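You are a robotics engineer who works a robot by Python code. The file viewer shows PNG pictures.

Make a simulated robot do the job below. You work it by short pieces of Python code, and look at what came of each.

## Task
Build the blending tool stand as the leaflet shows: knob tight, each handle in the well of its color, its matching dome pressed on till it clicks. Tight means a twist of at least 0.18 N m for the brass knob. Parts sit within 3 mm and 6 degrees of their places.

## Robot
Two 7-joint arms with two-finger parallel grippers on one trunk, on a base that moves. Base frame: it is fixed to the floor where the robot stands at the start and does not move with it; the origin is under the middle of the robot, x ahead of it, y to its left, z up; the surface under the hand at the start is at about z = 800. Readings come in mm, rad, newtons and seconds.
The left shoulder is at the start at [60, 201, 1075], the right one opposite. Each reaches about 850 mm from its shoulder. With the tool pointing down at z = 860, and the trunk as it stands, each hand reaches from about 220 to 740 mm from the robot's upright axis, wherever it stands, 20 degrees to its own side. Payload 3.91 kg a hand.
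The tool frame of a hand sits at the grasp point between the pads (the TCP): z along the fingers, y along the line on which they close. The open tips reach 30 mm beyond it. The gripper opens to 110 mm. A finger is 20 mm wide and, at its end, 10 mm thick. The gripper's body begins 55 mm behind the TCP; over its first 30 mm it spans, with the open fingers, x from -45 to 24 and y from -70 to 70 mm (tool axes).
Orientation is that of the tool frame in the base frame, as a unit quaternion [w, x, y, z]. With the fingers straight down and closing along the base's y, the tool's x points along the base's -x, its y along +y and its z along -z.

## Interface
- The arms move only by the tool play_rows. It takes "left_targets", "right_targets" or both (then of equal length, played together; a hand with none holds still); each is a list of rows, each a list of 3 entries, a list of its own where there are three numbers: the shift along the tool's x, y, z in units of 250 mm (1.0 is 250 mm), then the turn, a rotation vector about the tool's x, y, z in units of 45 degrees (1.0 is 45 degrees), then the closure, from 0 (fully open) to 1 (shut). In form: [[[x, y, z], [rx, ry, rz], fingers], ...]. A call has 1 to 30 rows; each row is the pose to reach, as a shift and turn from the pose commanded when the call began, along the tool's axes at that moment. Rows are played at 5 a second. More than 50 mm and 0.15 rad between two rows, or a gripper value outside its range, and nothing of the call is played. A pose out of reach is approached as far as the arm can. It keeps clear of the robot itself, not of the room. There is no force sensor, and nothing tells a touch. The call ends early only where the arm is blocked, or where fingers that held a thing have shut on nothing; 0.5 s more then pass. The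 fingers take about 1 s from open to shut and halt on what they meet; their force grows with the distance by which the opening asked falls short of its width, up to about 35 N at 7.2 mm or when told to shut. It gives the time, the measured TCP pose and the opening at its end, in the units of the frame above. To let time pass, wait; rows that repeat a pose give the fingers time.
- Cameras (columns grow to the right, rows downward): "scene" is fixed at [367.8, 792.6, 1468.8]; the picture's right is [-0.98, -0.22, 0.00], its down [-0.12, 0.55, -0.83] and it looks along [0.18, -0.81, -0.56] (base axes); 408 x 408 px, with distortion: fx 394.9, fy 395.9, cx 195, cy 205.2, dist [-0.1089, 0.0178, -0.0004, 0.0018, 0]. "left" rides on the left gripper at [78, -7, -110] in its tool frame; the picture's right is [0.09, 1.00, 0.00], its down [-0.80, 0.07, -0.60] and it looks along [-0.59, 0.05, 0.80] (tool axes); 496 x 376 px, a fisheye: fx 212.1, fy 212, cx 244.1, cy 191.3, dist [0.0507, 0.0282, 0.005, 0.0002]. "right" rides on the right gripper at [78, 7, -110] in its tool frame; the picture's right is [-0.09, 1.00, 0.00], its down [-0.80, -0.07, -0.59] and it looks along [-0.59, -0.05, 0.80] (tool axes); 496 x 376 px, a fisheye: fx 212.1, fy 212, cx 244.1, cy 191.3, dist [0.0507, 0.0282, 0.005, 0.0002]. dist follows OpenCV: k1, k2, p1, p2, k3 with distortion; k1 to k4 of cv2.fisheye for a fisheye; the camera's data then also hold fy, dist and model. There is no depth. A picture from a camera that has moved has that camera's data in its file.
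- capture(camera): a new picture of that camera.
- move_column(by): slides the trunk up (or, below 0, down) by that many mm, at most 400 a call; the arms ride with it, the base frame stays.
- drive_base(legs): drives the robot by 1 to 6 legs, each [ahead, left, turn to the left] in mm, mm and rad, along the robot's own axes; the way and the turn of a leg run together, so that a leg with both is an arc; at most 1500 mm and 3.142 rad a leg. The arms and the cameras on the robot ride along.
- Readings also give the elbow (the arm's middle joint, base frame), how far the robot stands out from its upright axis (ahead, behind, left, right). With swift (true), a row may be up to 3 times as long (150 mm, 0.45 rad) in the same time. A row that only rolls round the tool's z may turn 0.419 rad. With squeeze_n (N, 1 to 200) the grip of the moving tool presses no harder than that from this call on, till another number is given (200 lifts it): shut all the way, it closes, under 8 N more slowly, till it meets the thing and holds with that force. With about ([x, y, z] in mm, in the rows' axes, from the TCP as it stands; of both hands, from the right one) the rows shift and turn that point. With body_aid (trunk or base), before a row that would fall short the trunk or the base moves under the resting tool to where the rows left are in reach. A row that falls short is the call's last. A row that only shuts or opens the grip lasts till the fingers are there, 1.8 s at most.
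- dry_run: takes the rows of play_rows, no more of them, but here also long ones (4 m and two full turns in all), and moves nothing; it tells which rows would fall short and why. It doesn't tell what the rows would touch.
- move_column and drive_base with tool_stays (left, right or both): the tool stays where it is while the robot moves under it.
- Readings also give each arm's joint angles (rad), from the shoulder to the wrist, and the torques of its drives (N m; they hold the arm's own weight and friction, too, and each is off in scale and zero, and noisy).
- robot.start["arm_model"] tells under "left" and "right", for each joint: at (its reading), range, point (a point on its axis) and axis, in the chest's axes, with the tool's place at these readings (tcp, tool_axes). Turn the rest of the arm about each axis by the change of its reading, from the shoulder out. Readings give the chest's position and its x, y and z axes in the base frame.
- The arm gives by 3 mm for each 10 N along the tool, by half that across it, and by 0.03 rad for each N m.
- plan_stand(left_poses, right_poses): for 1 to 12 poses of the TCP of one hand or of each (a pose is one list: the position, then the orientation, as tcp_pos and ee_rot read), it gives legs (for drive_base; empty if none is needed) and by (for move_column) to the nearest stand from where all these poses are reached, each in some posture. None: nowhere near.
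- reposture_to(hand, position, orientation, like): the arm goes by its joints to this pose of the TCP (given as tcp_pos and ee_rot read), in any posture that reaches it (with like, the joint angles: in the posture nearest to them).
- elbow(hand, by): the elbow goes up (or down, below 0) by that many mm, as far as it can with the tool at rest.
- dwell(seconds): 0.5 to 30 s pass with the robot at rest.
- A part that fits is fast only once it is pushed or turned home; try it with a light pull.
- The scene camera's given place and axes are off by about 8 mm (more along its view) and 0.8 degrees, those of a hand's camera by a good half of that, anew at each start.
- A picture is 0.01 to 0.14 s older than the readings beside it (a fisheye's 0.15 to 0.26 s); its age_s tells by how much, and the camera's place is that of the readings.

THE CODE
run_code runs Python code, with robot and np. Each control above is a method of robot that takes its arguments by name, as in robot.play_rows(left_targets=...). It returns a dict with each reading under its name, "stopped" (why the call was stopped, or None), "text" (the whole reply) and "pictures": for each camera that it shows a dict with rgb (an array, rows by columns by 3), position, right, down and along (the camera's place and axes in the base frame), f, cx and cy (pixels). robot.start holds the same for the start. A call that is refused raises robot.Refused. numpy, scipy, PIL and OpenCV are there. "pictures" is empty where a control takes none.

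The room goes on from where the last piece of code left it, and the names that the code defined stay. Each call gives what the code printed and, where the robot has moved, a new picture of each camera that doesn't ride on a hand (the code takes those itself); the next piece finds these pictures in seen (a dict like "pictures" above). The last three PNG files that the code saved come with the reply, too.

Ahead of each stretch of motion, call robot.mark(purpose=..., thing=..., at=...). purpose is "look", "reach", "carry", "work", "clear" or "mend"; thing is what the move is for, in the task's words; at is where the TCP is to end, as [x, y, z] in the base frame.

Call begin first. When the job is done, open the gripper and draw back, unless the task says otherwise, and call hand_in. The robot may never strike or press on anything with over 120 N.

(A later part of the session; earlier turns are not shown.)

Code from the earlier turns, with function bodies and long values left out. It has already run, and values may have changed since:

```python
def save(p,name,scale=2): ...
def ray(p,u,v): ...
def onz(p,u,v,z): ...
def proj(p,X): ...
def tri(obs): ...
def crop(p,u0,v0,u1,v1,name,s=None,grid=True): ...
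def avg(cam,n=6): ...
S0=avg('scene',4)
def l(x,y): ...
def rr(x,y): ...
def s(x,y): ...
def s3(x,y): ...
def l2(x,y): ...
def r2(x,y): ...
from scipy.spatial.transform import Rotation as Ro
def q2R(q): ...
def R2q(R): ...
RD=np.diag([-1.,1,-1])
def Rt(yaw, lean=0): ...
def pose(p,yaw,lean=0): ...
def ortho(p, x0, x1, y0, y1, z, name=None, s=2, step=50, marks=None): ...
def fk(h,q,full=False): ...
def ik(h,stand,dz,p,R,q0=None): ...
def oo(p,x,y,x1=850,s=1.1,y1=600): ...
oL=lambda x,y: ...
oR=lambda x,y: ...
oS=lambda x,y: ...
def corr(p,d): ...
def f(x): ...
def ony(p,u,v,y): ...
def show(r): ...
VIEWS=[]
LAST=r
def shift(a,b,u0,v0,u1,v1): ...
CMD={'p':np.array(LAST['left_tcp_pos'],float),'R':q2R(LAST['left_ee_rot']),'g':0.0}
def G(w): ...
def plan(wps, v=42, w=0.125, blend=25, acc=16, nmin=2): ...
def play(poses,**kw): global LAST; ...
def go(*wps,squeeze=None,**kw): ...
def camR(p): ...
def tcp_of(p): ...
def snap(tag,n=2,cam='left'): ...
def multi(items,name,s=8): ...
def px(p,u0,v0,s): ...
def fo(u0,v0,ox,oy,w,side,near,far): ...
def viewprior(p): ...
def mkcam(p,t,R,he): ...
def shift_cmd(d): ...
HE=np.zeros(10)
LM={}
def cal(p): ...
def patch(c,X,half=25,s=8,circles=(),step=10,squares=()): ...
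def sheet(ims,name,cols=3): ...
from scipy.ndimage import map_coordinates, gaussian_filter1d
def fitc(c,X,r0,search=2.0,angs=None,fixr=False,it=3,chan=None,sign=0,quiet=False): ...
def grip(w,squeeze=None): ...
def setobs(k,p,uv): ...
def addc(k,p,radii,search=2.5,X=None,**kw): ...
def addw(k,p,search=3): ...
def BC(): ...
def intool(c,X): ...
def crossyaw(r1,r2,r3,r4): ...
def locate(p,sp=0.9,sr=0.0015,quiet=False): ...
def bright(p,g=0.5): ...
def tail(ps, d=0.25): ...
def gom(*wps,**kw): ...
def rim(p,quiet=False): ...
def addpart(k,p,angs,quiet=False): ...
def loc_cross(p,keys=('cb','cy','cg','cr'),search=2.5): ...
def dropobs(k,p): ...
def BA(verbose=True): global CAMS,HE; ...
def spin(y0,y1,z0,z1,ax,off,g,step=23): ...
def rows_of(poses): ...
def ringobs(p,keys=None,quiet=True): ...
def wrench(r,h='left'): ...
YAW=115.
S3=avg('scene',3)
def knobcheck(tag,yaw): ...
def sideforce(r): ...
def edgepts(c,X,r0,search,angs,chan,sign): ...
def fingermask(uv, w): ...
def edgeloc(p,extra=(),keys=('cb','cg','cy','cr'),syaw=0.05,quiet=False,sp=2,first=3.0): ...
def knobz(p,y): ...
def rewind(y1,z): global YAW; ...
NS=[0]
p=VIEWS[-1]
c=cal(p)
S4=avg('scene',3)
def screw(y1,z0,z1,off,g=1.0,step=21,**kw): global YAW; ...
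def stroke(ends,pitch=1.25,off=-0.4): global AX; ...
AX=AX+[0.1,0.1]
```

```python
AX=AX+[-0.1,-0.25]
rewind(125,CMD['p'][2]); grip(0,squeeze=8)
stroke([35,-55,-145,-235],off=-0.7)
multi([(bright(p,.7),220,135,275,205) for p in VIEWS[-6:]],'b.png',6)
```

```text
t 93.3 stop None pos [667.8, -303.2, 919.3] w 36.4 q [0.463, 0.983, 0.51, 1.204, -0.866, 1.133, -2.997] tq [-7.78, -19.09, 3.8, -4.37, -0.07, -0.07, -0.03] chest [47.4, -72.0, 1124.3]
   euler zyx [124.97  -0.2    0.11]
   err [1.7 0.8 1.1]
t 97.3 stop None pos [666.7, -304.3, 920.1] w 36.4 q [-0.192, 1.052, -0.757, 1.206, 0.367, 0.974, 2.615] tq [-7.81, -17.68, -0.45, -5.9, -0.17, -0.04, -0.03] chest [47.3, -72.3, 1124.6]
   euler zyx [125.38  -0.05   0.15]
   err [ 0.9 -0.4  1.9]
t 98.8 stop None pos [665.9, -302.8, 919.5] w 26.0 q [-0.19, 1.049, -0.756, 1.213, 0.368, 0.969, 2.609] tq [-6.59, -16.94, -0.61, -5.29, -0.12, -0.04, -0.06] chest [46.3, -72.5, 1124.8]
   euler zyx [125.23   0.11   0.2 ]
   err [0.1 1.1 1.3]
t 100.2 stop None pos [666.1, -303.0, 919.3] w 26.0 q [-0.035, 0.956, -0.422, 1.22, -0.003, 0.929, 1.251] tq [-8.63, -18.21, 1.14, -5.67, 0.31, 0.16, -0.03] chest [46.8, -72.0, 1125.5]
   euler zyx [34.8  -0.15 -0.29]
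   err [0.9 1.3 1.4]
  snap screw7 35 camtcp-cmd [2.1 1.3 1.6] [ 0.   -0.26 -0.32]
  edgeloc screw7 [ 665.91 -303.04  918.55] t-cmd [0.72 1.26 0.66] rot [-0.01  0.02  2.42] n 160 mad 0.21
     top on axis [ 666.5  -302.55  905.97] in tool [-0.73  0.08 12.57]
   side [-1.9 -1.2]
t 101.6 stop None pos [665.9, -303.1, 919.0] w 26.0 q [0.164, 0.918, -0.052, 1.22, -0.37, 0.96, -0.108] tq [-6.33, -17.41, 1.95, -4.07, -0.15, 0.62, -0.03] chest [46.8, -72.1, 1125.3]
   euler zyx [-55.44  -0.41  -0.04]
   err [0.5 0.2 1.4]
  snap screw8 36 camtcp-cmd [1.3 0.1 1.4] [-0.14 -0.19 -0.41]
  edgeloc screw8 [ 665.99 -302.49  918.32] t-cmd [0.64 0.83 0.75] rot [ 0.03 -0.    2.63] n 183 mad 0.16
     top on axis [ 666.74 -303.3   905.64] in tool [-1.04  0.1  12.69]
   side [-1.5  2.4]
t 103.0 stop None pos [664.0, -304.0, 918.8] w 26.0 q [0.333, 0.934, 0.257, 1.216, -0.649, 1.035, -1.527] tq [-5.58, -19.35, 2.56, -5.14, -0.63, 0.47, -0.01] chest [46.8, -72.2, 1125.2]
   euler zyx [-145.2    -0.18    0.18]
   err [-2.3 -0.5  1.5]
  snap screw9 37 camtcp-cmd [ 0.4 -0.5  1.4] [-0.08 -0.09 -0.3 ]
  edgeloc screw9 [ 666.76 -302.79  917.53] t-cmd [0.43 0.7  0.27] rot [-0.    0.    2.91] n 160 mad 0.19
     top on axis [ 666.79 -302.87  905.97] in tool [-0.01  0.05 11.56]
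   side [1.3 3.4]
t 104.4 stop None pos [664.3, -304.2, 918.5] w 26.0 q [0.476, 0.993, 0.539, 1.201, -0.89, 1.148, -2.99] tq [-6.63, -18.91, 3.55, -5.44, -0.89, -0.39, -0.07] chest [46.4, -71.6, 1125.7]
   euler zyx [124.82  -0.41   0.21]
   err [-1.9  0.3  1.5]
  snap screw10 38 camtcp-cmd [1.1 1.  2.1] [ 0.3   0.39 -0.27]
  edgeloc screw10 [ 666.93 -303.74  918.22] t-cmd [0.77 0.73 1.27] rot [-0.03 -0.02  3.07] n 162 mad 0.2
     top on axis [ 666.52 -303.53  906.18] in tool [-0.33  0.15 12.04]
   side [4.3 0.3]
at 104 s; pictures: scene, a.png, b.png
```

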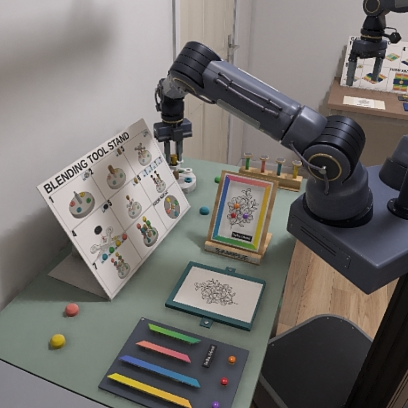

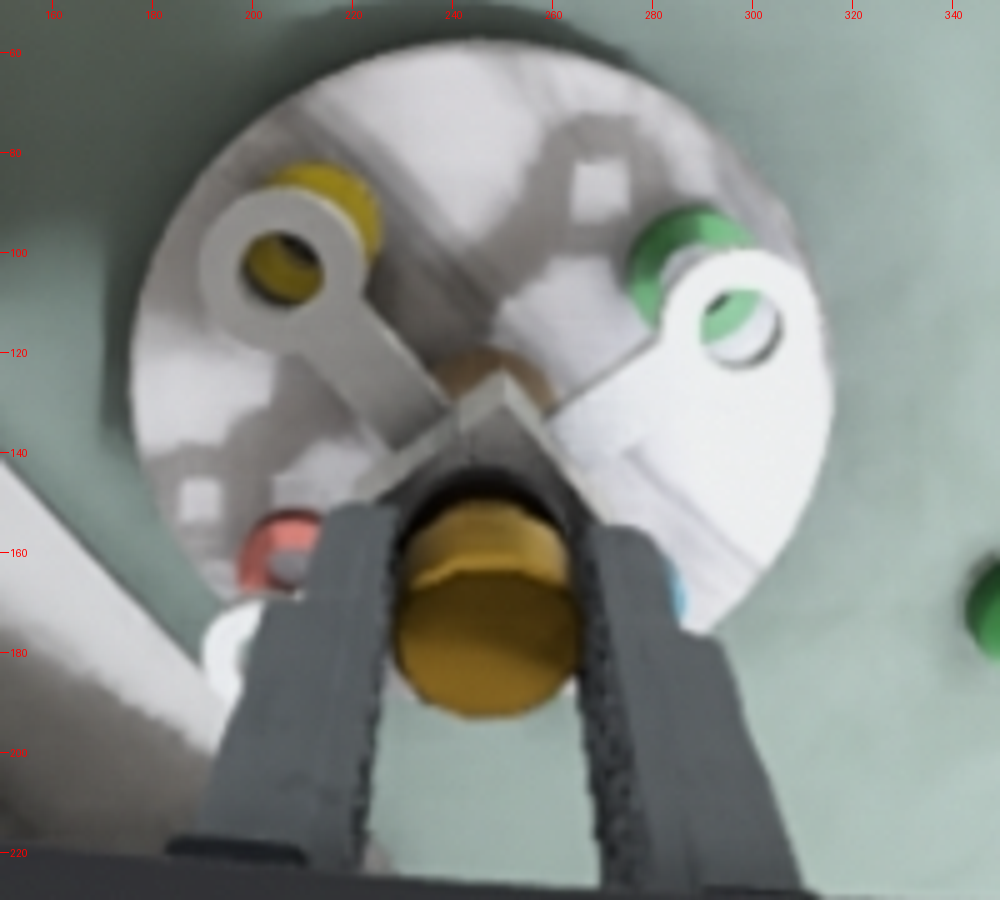

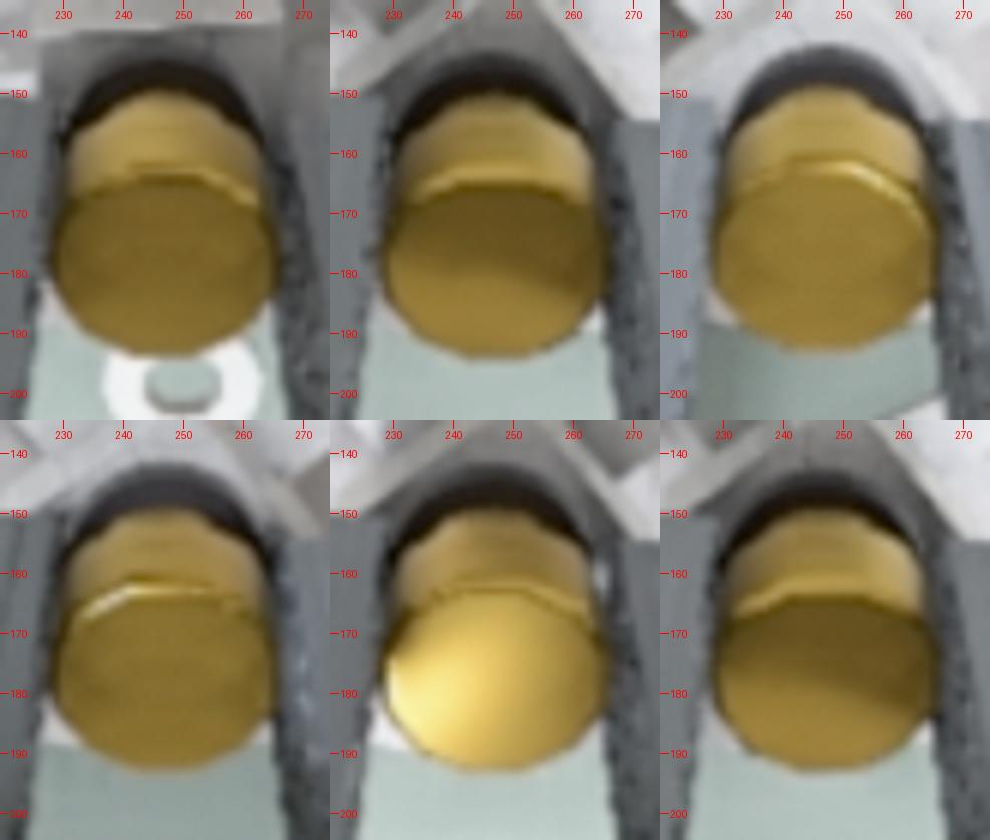

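```python
def facet(p):
    c=mkcam(p,np.zeros(3),RD,HE); X=np.array([0.6,0,-12.]); angs=np.arange(-72,73,2)
    X,r_=fitc(c,X,13,2.5,angs=angs,chan=[1,0,-1],sign=-1,quiet=True)
    img=c['rgb'].astype(float)@np.array([0,0.3,0.7]); a=np.radians(angs); D=np.stack([np.cos(a),np.sin(a),0*a],1); t=np.linspace(-1.5,1.5,121)
    uv=proj(c,X+D[:,None]*(r_+t)[None,:,None]); g=gaussian_filter1d(map_coordinates(img,[uv[...,1],uv[...,0]],order=3),6,axis=1,order=1); rr_=t[g.argmax(1)]
    out=[]
    for n in [10,12]:
        A=np.stack([np.ones_like(a),np.cos(a),np.sin(a),np.cos(2*a),np.cos(n*a),np.sin(n*a)],1); k=np.linalg.lstsq(A,rr_,rcond=None)[0]
        out.append((n,round(float(np.hypot(k[4],k[5])),2),round(float(np.degrees(np.arctan2(k[5],k[4]))/n%(360/n)),1)))
    print('   facets',p['tag'],out); return out[1][2]
for p in VIEWS[21:]: facet(p)
```

```text
facets knob held [(10, 0.15, 15.5), (12, 0.19, 11.6)]
   facets knob over stud [(10, 0.16, 16.8), (12, 0.15, 11.0)]
   facets knob on stud [(10, 0.13, 17.7), (12, 0.13, 10.6)]
   facets turn1 [(10, 0.2, 25.9), (12, 0.07, 1.1)]
   facets turn2 [(10, 0.11, 25.0), (12, 0.13, 12.9)]
   facets turn3 [(10, 0.09, 16.2), (12, 0.08, 15.0)]
   facets pull test [(10, 0.06, 12.8), (12, 0.06, 14.5)]
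   facets regrip1 [(10, 0.11, 13.1), (12, 0.17, 11.8)]
   facets screw1 [(10, 0.36, 7.2), (12, 0.3, 7.7)]
   facets screw2 [(10, 0.06, 17.3), (12, 0.1, 11.8)]
   facets screw3 [(10, 0.03, 16.8), (12, 0.09, 16.1)]
   facets screw4 [(10, 0.22, 22.4), (12, 0.12, 17.2)]
   facets screw5 [(10, 0.16, 24.3), (12, 0.08, 18.1)]
   facets screw6 [(10, 0.04, 33.1), (12, 0.16, 22.0)]
   facets screw7 [(10, 0.03, 23.4), (12, 0.18, 20.4)]
   facets screw8 [(10, 0.08, 21.9), (12, 0.13, 22.1)]
   facets screw9 [(10, 0.09, 22.1), (12, 0.13, 21.9)]
   facets screw10 [(10, 0.12, 31.8), (12, 0.16, 23.0)]
at 104 s; pictures: none, as the robot has not moved
```

```python
def stroke(ends,pitch=1.25,off=-0.4,lim=0.09):
    w0=LAST['left_gripper_width']
    for y in ends:
        z=CMD['p'][2]; screw(y,z,z-pitch*abs(y-YAW)/360,off,step=19)
        NS[0]+=1; p=snap('screw%d'%NS[0],3); p['contact']=True; c=edgeloc(p); knobz(p,YAW); F=sideforce(LAST); print('   side',F.round(1)); facet(p)
        dy=np.degrees(Ro.from_matrix(c['R']@viewprior(p)[1].T).as_rotvec()[2]); crop(p,150,50,350,230,'a.png',5)
        if abs(LAST['left_joint torques'][6]+0.025)>lim or abs(dy)>4.5 or np.linalg.norm(F)>7 or abs(LAST['left_gripper_width']-w0)>0.6: print('CHECK'); return False
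    return True
AX=AX+[-0.1,-0.1]
rewind(125,CMD['p'][2]); grip(0,squeeze=10)
p=snap('regrip5',3); facet(p)
stroke([80,35,-10],off=-0.5)
multi([(bright(p,.7),220,135,275,205) for p in VIEWS[-6:]],'b.png',6)
```

```text
t 105.3 stop None pos [666.0, -303.8, 918.2] w 35.9 q [0.476, 0.99, 0.536, 1.21, -0.894, 1.136, -2.983] tq [-7.89, -19.39, 3.98, -4.14, -0.04, -0.09, 0.01] chest [46.7, -71.7, 1125.6]
   euler zyx [124.82   0.     0.  ]
   err [-0.2  0.7  1.2]
t 109.2 stop None pos [666.5, -302.3, 919.6] w 35.9 q [-0.18, 1.044, -0.735, 1.211, 0.347, 0.965, 2.62] tq [-7.43, -17.46, -0.63, -5.89, -0.15, -0.01, -0.01] chest [46.5, -72.1, 1125.7]
   euler zyx [125.23   0.11   0.2 ]
   err [0.8 1.7 2.6]
t 110.6 stop None pos [665.9, -302.6, 919.0] w 26.1 q [-0.185, 1.045, -0.738, 1.213, 0.346, 0.962, 2.623] tq [-8.41, -17.65, -0.2, -4.57, 0.0, 0.37, -0.03] chest [46.8, -72.2, 1125.7]
   euler zyx [125.08   0.15   0.05]
   err [0.2 1.4 2. ]
  snap regrip5 39 camtcp-cmd [ 2.  -0.  -0.2] [-0.09 -0.03  0.12]
   facets regrip5 [(10, 0.06, 27.2), (12, 0.16, 21.2)]
t 111.7 stop None pos [665.5, -302.7, 918.7] w 26.1 q [-0.11, 0.997, -0.574, 1.213, 0.159, 0.939, 1.946] tq [-6.66, -17.12, 0.26, -6.13, -0.46, -0.08, -0.11] chest [46.5, -72.3, 1124.4]
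   euler zyx [80.18 -0.19 -0.31]
   err [-0.1  1.8  1.9]
  snap screw11 40 camtcp-cmd [2.  0.2 0.7] [ 0.   -0.14 -0.07]
  edgeloc screw11 [ 666.06 -304.03  917.91] t-cmd [0.49 0.46 1.12] rot [-0.    0.02  1.68] n 222 mad 0.1
     top on axis [ 666.43 -303.05  904.8 ] in tool [-1.   -0.18 13.12]
   side [1.3 1.7]
   facets screw11 [(10, 0.06, 29.8), (12, 0.16, 22.2)]
t 112.8 stop None pos [666.9, -304.7, 918.4] w 26.2 q [-0.024, 0.962, -0.403, 1.213, -0.021, 0.934, 1.271] tq [-6.9, -16.72, 0.52, -6.0, -0.22, -0.04, -0.03] chest [46.6, -72.3, 1124.4]
   euler zyx [35.17 -0.03  0.11]
   err [ 1.7 -0.4  1.8]
  snap screw12 41 camtcp-cmd [ 2.  -0.6  0.5] [0.1  0.06 0.04]
  edgeloc screw12 [ 665.43 -303.72  917.34] t-cmd [0.19 0.56 0.7 ] rot [-0.01 -0.01  1.8 ] n 157 mad 0.2
     top on axis [ 666.67 -302.74  905.29] in tool [-1.57  0.02 12.04]
   side [0.6 0.6]
   facets screw12 [(10, 0.21, 22.6), (12, 0.17, 19.8)]
t 113.9 stop None pos [665.2, -304.9, 918.1] w 26.2 q [0.068, 0.935, -0.23, 1.218, -0.195, 0.935, 0.586] tq [-8.86, -18.68, 1.45, -4.97, -0.15, 0.09, 0.0] chest [46.9, -72.3, 1124.4]
   euler zyx [-9.76 -0.23  0.02]
   err [ 0.  -1.   1.6]
  snap screw13 42 camtcp-cmd [ 2.   0.8 -0.2] [ 0.03 -0.04  0.19]
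  edgeloc screw13 [ 665.33 -302.96  916.09] t-cmd [ 0.16  0.95 -0.39] rot [-0.12  0.05  2.35] n 252 mad 0.15
     top on axis [ 666.98 -303.15  904.91] in tool [-1.64  0.05 11.19]
   side [-0.1  0.7]
   facets screw13 [(10, 0.22, 12.3), (12, 0.18, 6.2)]
at 114 s; pictures: scene, a.png, b.png
```

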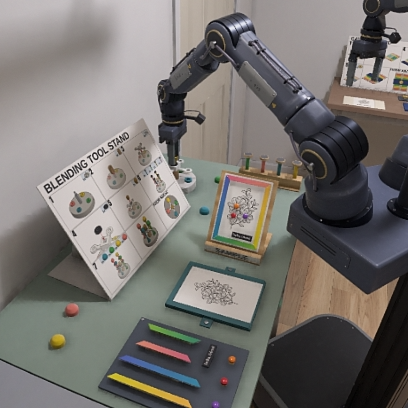

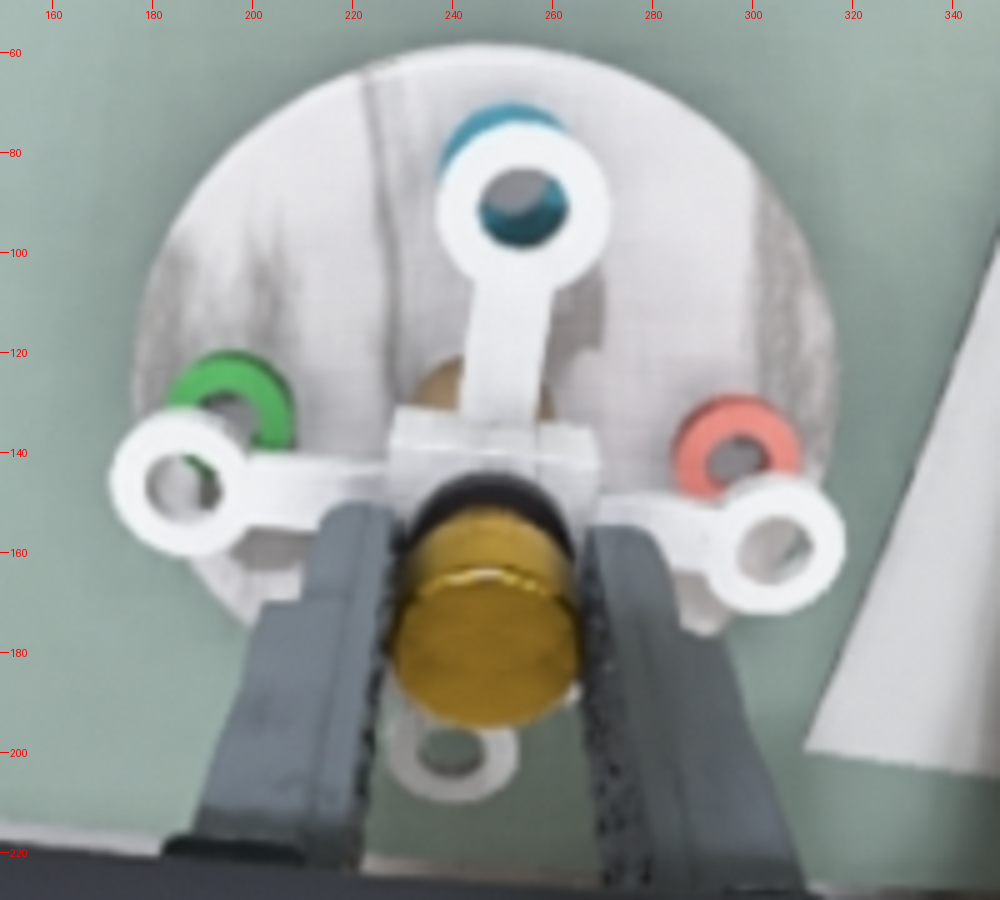

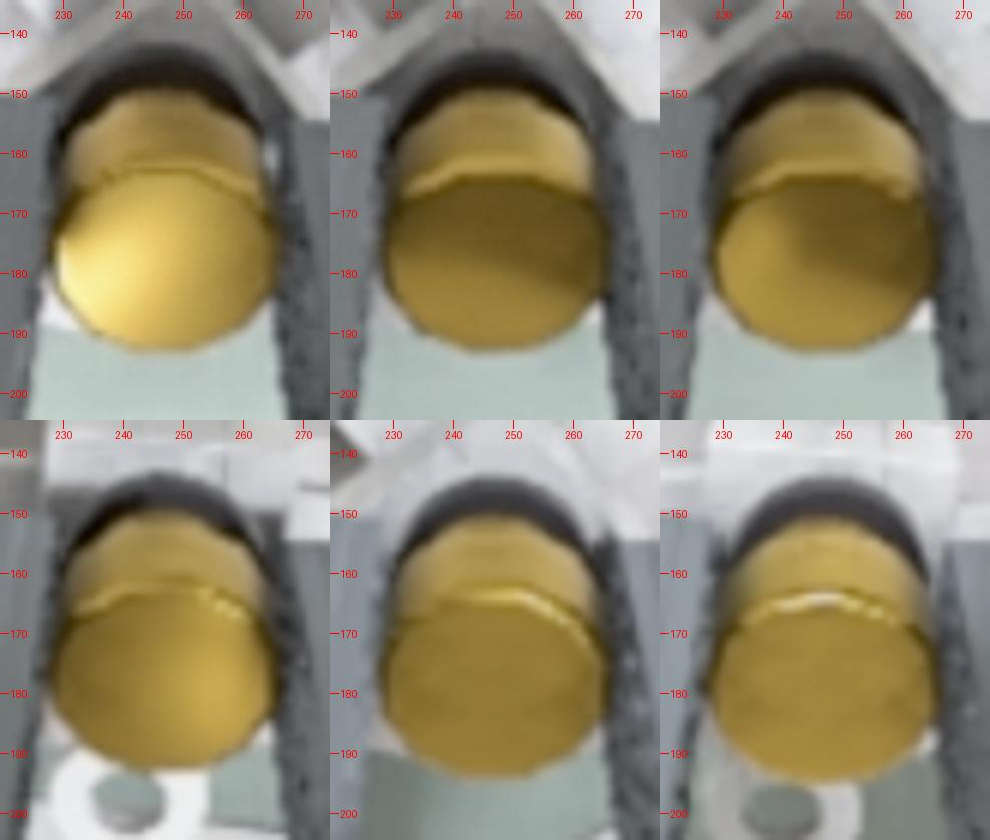

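```python
ims=[]
for p in VIEWS[-4:]+[v for v in VIEWS if v['tag'] in('screw4','screw1')]:
    q=dict(p)
    if p is VIEWS[-1]: q['rgb']=avg('left',6)['rgb']
    c=mkcam(bright(q,.7),np.zeros(3),RD,HE); ims.append(patch(c,[-3,0,-12.],22,10))
sheet(ims,'a.png')
```

```text
at 114 s; pictures: a.png
```

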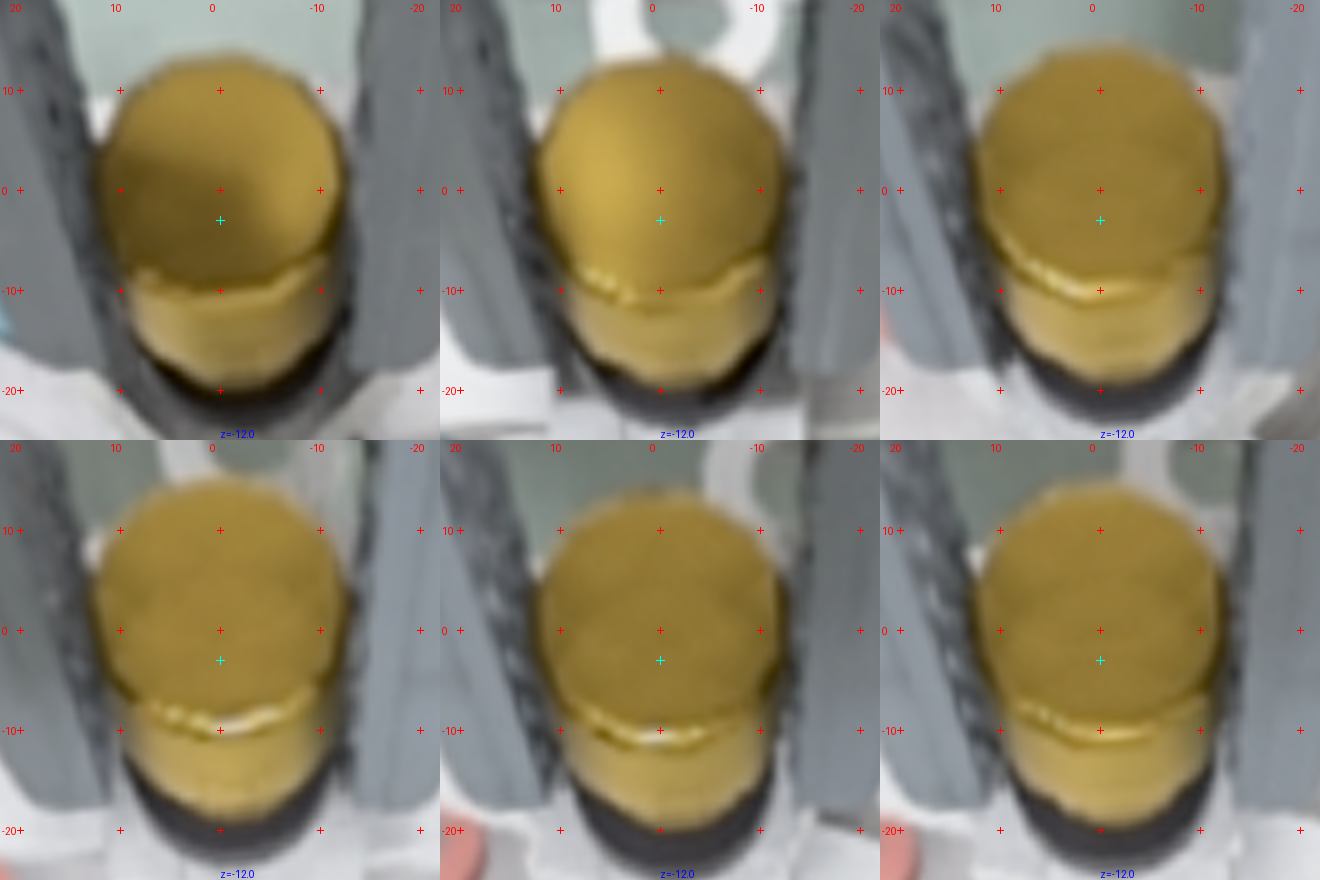

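```python
robot.mark(purpose='work',thing='brass knob: tighten it',at=[AX[0],AX[1],916])
def tighten(d,sq=None,n=3):
    global YAW
    z=CMD['p'][2]; ps=spin(YAW,YAW-d,z,z,AX,-0.5,1.0,d/n+1e-6)
    play(ps,**({} if sq is None else dict(squeeze_n=sq))); YAW-=d
    NS[0]+=1; p=snap('screw%d'%NS[0],4); p['contact']=True; c=edgeloc(p); knobz(p,YAW); facet(p); print('   side',sideforce(LAST).round(1))
    S=avg('scene',2); print('   ring shift in scene px',shift(S3,S,182,165,194,174))
    sheet([patch(mkcam(bright(q,.7),np.zeros(3),RD,HE),[-3,0,-12.],22,10) for q in VIEWS[-3:]],'a.png')
tighten(10,22,4)
```

```text
t 115.0 stop None pos [664.9, -302.7, 917.1] w 25.7 q [0.087, 0.93, -0.195, 1.22, -0.232, 0.941, 0.438] tq [-7.69, -19.2, 1.76, -6.56, -0.47, -0.03, -0.14] chest [46.8, -72.2, 1124.4]
   euler zyx [-19.45   0.     0.  ]
   err [-0.3  1.1  0.6]
  snap screw14 43 camtcp-cmd [2.4 1.3 0. ] [ 0.01 -0.07  0.33]
  edgeloc screw14 [ 664.73 -302.58  916.18] t-cmd [-0.45  1.24 -0.3 ] rot [-0.01  0.03  4.15] n 249 mad 0.12
     top on axis [ 666.97 -303.14  904.82] in tool [-2.31  0.06 11.36]
   facets screw14 [(10, 0.18, 1.4), (12, 0.36, 5.0)]
   side [1.6 1.5]
   ring shift in scene px (array([-0.25,  0.05], dtype=float32), 0.851)
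at 115 s; pictures: scene, a.png
```

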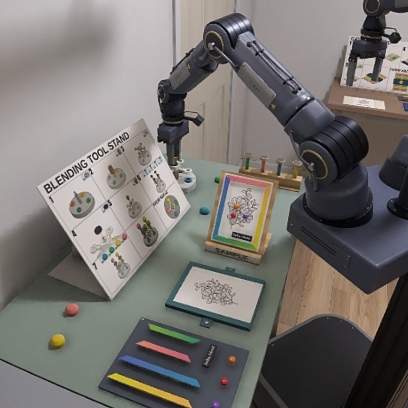

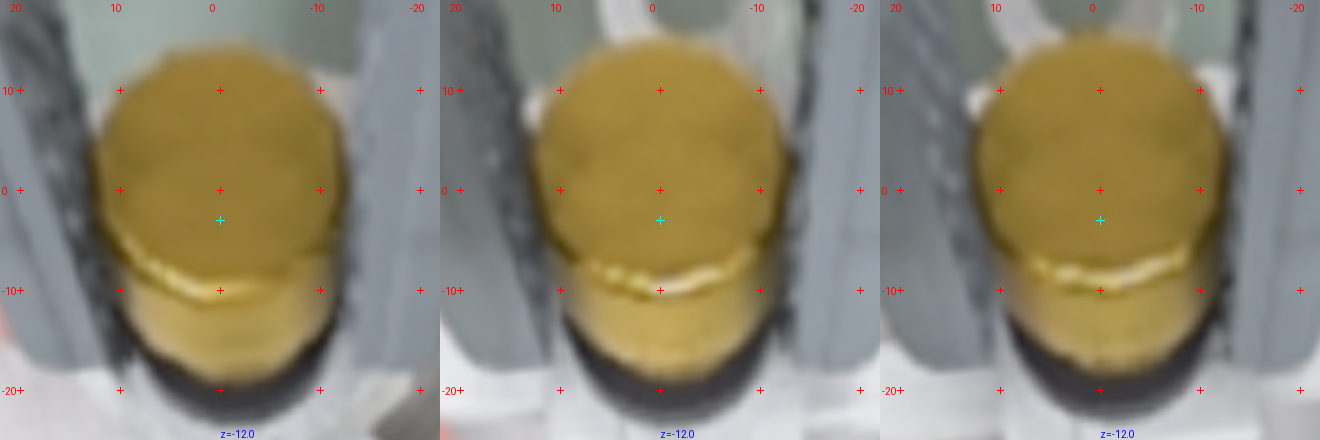

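```python
def checkrot(p,name='a.png'):
    c=cal(p); sheet([patch(c,LM['leafBR'],25,8),patch(c,LM['leaffoot'],25,8),patch(c,LM['wg'],25,8,circles=[6.5,12.5]),patch(c,LM['wr'],25,8,circles=[6.5,12.5]),patch(c,LM['wb'],25,8,circles=[6.5,12.5]),patch(c,LM['cg'],25,8,circles=[6.5,12.5])],name)
checkrot(VIEWS[-1]); checkrot(VIEWS[-2],'b.png')
```

```text
at 115 s; pictures: a.png, b.png
```

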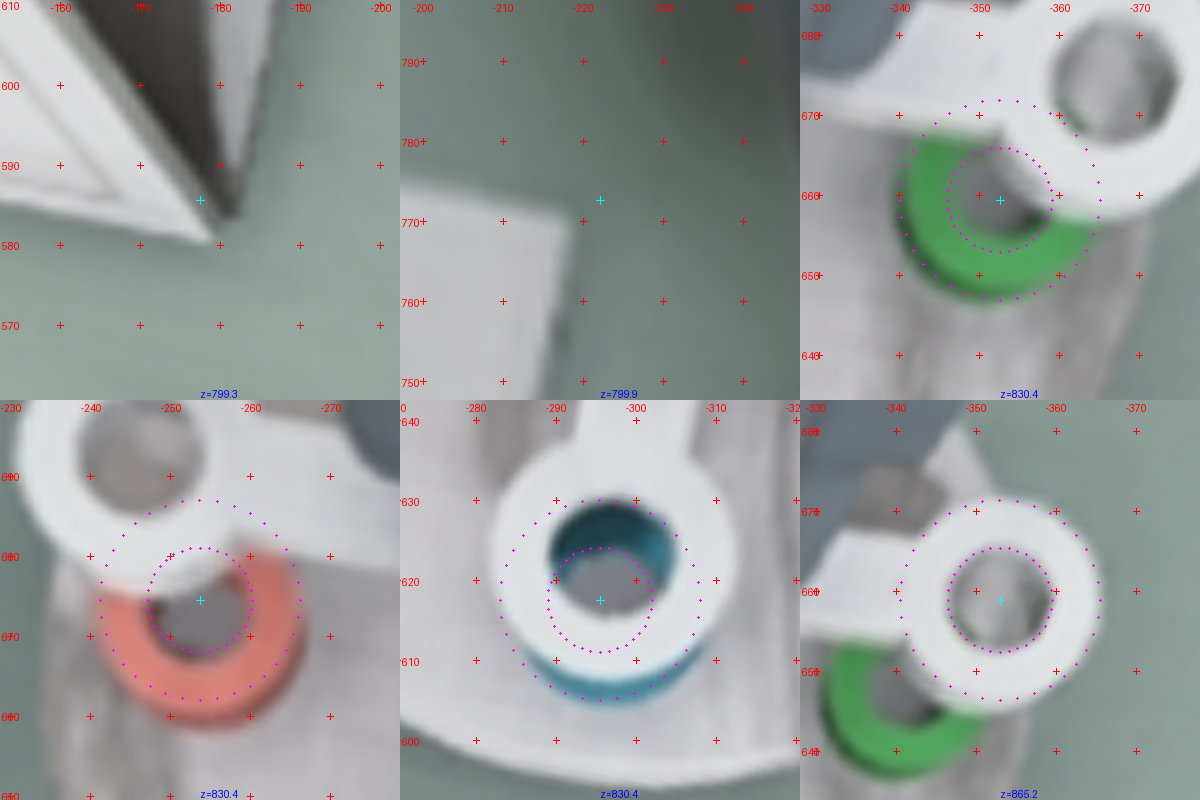

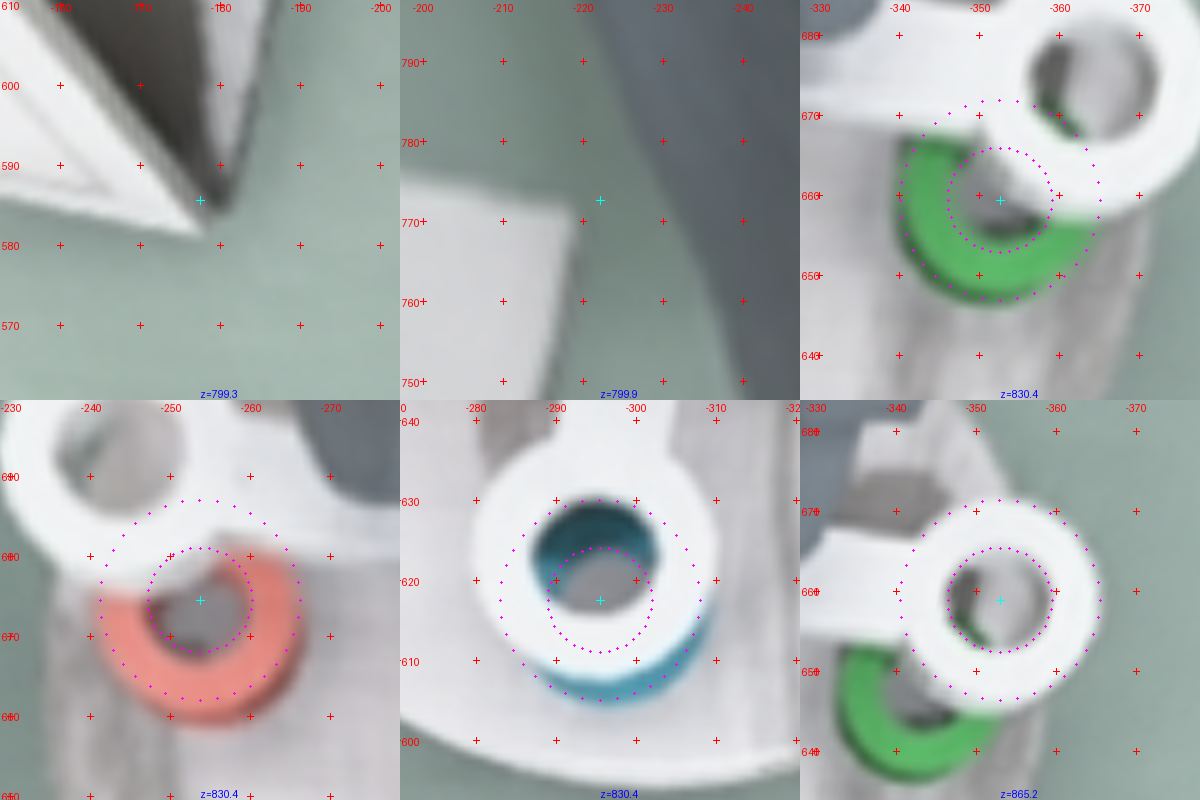

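```python
def corner(c,X,half=12):
    pass
tighten(12,22,3); checkrot(VIEWS[-1],'b.png')
```

```text
t 116.0 stop None pos [665.1, -302.6, 917.1] w 25.7 q [0.112, 0.93, -0.15, 1.215, -0.276, 0.951, 0.251] tq [-9.27, -18.73, 2.39, -6.15, -0.23, -0.24, -0.17] chest [46.9, -72.1, 1124.4]
   euler zyx [-31.69   0.25   0.05]
   err [-0.1  1.1  0.6]
  snap screw15 44 camtcp-cmd [2.  1.3 0.8] [0.24 0.2  0.28]
  edgeloc screw15 [ 665.13 -302.45  916.18] t-cmd [-0.1   1.28 -0.3 ] rot [0.01 0.02 2.91] n 244 mad 0.11
     top on axis [ 666.89 -303.29  904.99] in tool [-2.01  0.1  11.18]
   facets screw15 [(10, 0.09, 29.9), (12, 0.28, 5.7)]
   side [ 1.3 -0.1]
   ring shift in scene px (array([-0.26,  0.15], dtype=float32), 0.821)
at 116 s; pictures: scene, a.png, b.png
```

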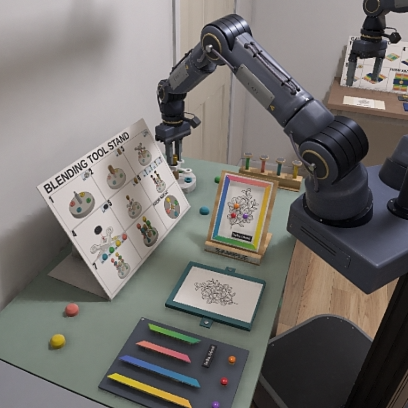

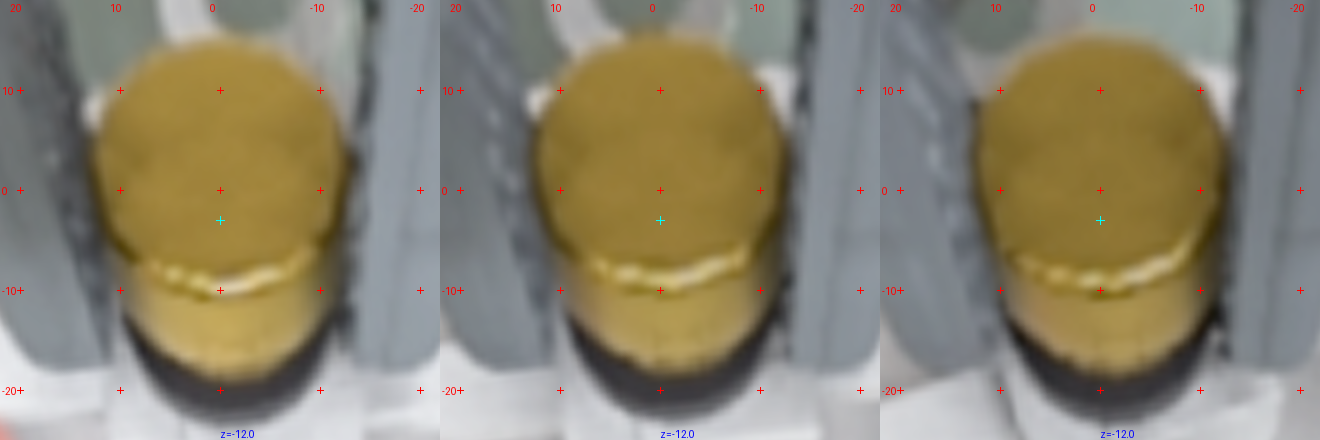

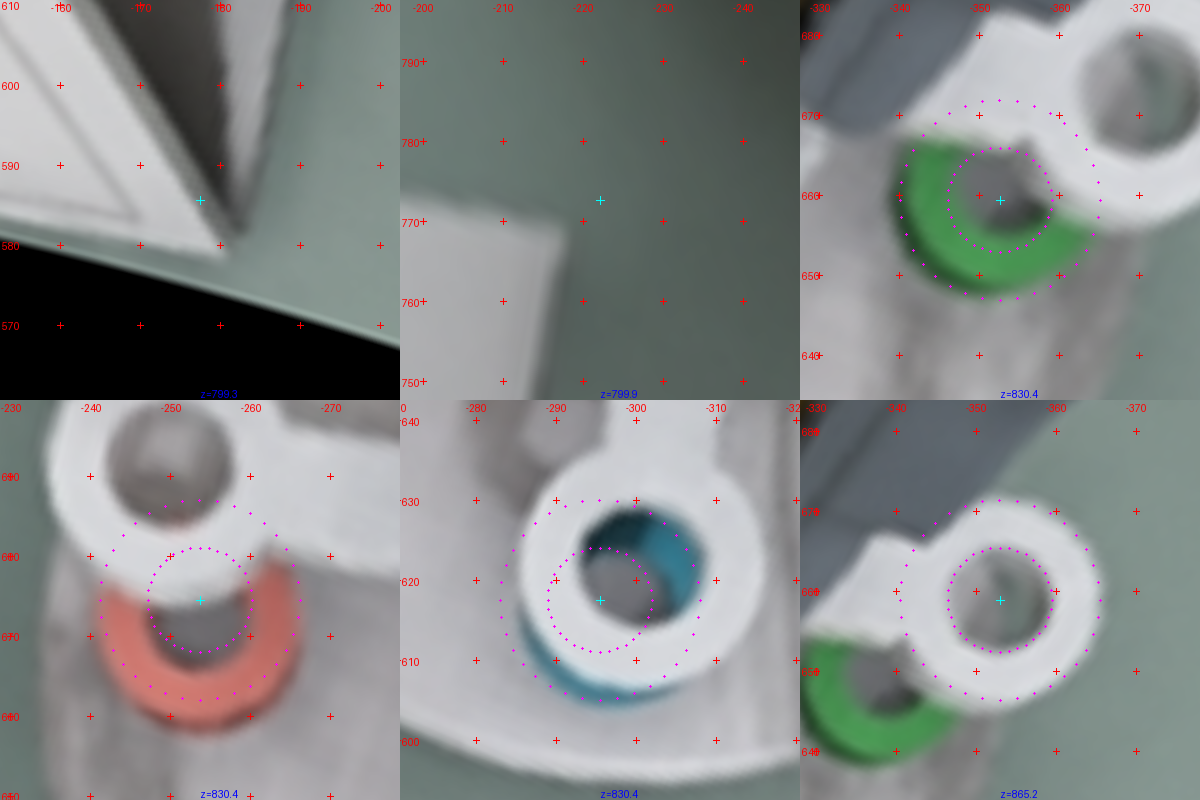

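```python
tighten(16,22,4); checkrot(VIEWS[-1],'b.png')
```

```text
t 117.3 stop None pos [665.9, -303.5, 916.7] w 25.7 q [0.145, 0.929, -0.091, 1.21, -0.33, 0.962, 0.007] tq [-8.38, -19.3, 1.85, -5.41, -0.41, -0.04, -0.11] chest [46.9, -72.4, 1124.4]
   euler zyx [-47.39   0.21  -0.09]
   err [0.6 0.1 0.2]
  snap screw16 45 camtcp-cmd [ 1.3  1.5 -0.1] [0.13 0.27 0.46]
  edgeloc screw16 [ 666.04 -302.68  916.29] t-cmd [ 0.72  0.95 -0.19] rot [ 0.02 -0.01  3.59] n 214 mad 0.12
     top on axis [ 666.67 -303.48  905.15] in tool [-1.05 -0.13 11.14]
   facets screw16 [(10, 0.09, 21.1), (12, 0.15, 16.0)]
   side [1.4 1.2]
   ring shift in scene px (array([-0.28,  0.19], dtype=float32), 0.789)
at 117 s; pictures: scene, a.png, b.png
```

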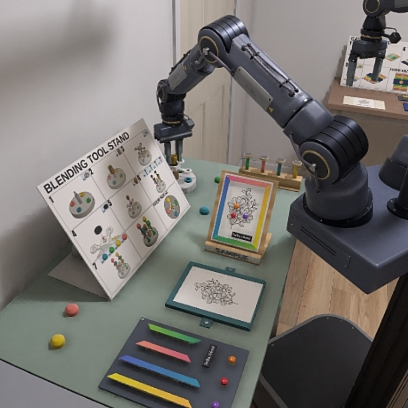

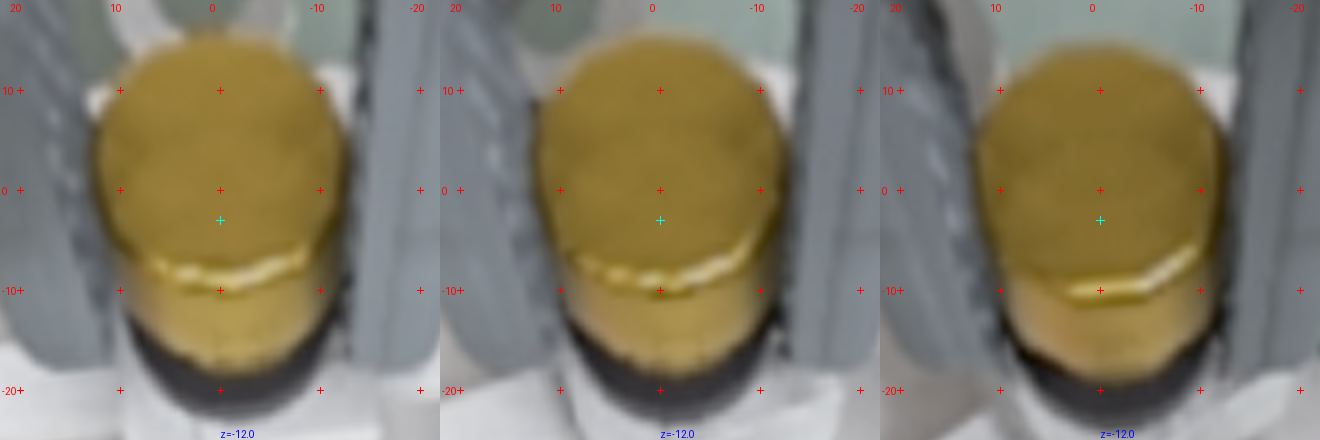

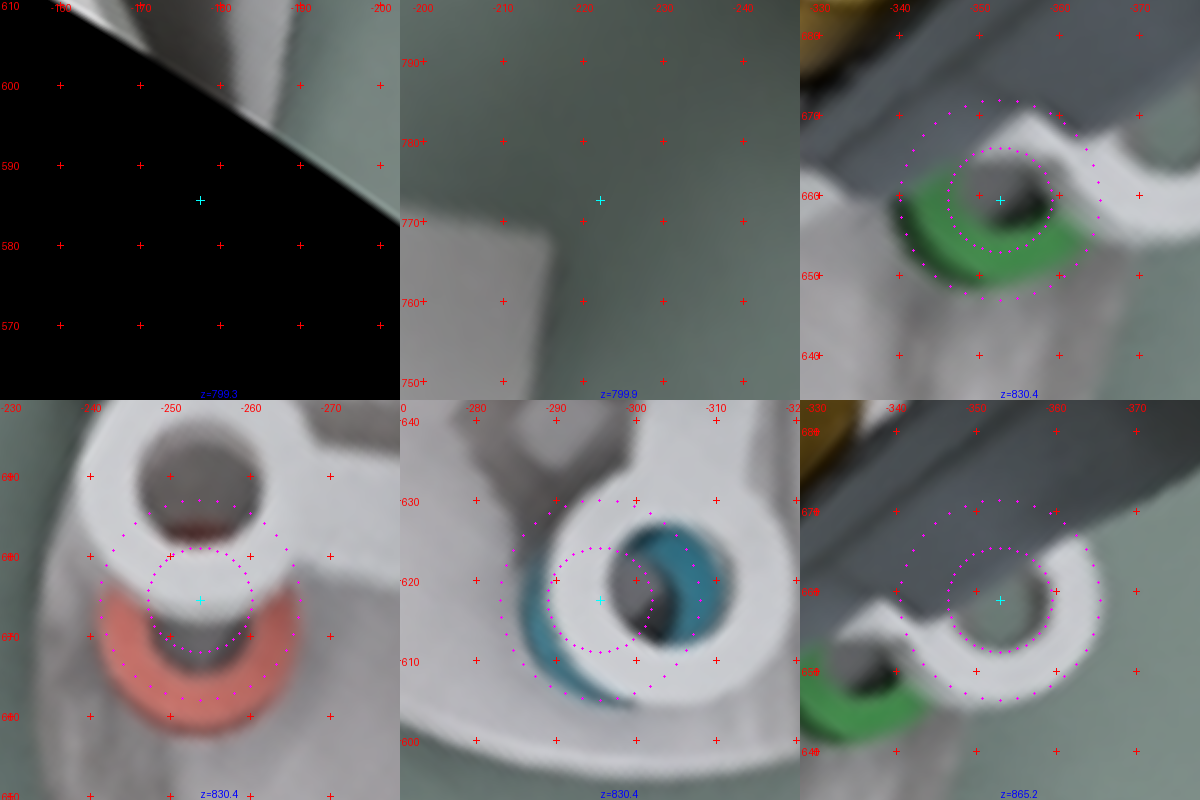

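```python
def tighten(d,sq=None,n=3):
    global YAW
    z=CMD['p'][2]; ps=spin(YAW,YAW-d+0.3,z,z,AX,-0.5,1.0,d/n+1e-6)+spin(YAW-d+0.3,YAW-d,z,z,AX,-0.5,1.0)
    play(ps,**({} if sq is None else dict(squeeze_n=sq))); YAW-=d
    NS[0]+=1; p=snap('screw%d'%NS[0],5); p['contact']=True; c=edgeloc(p); knobz(p,YAW); facet(p); print('   side',sideforce(LAST).round(1))
    sheet([patch(mkcam(bright(q,.7),np.zeros(3),RD,HE),[-3,0,-12.],22,10) for q in VIEWS[-3:]],'a.png')
tighten(10,22,2); checkrot(VIEWS[-1],'b.png')
```

```text
t 118.3 stop None pos [664.5, -302.3, 917.0] w 25.7 q [0.166, 0.925, -0.052, 1.215, -0.367, 0.967, -0.152] tq [-9.38, -18.35, 3.01, -5.82, 0.01, -0.28, -0.2] chest [47.0, -72.0, 1124.4]
   euler zyx [-57.64   0.15  -0.21]
   err [-0.9  1.3  0.5]
  snap screw17 46 camtcp-cmd [0.6 1.5 0.6] [0.09 0.22 0.2 ]
  edgeloc screw17 [ 665.43 -301.68  916.76] t-cmd [0.04 1.9  0.28] rot [0.01 0.   4.02] n 179 mad 0.15
     top on axis [ 666.73 -303.31  905.55] in tool [-2.12  0.12 11.21]
   facets screw17 [(10, 0.06, 33.5), (12, 0.13, 29.7)]
   side [ 0.4 -1.1]
at 118 s; pictures: scene, a.png, b.png
```

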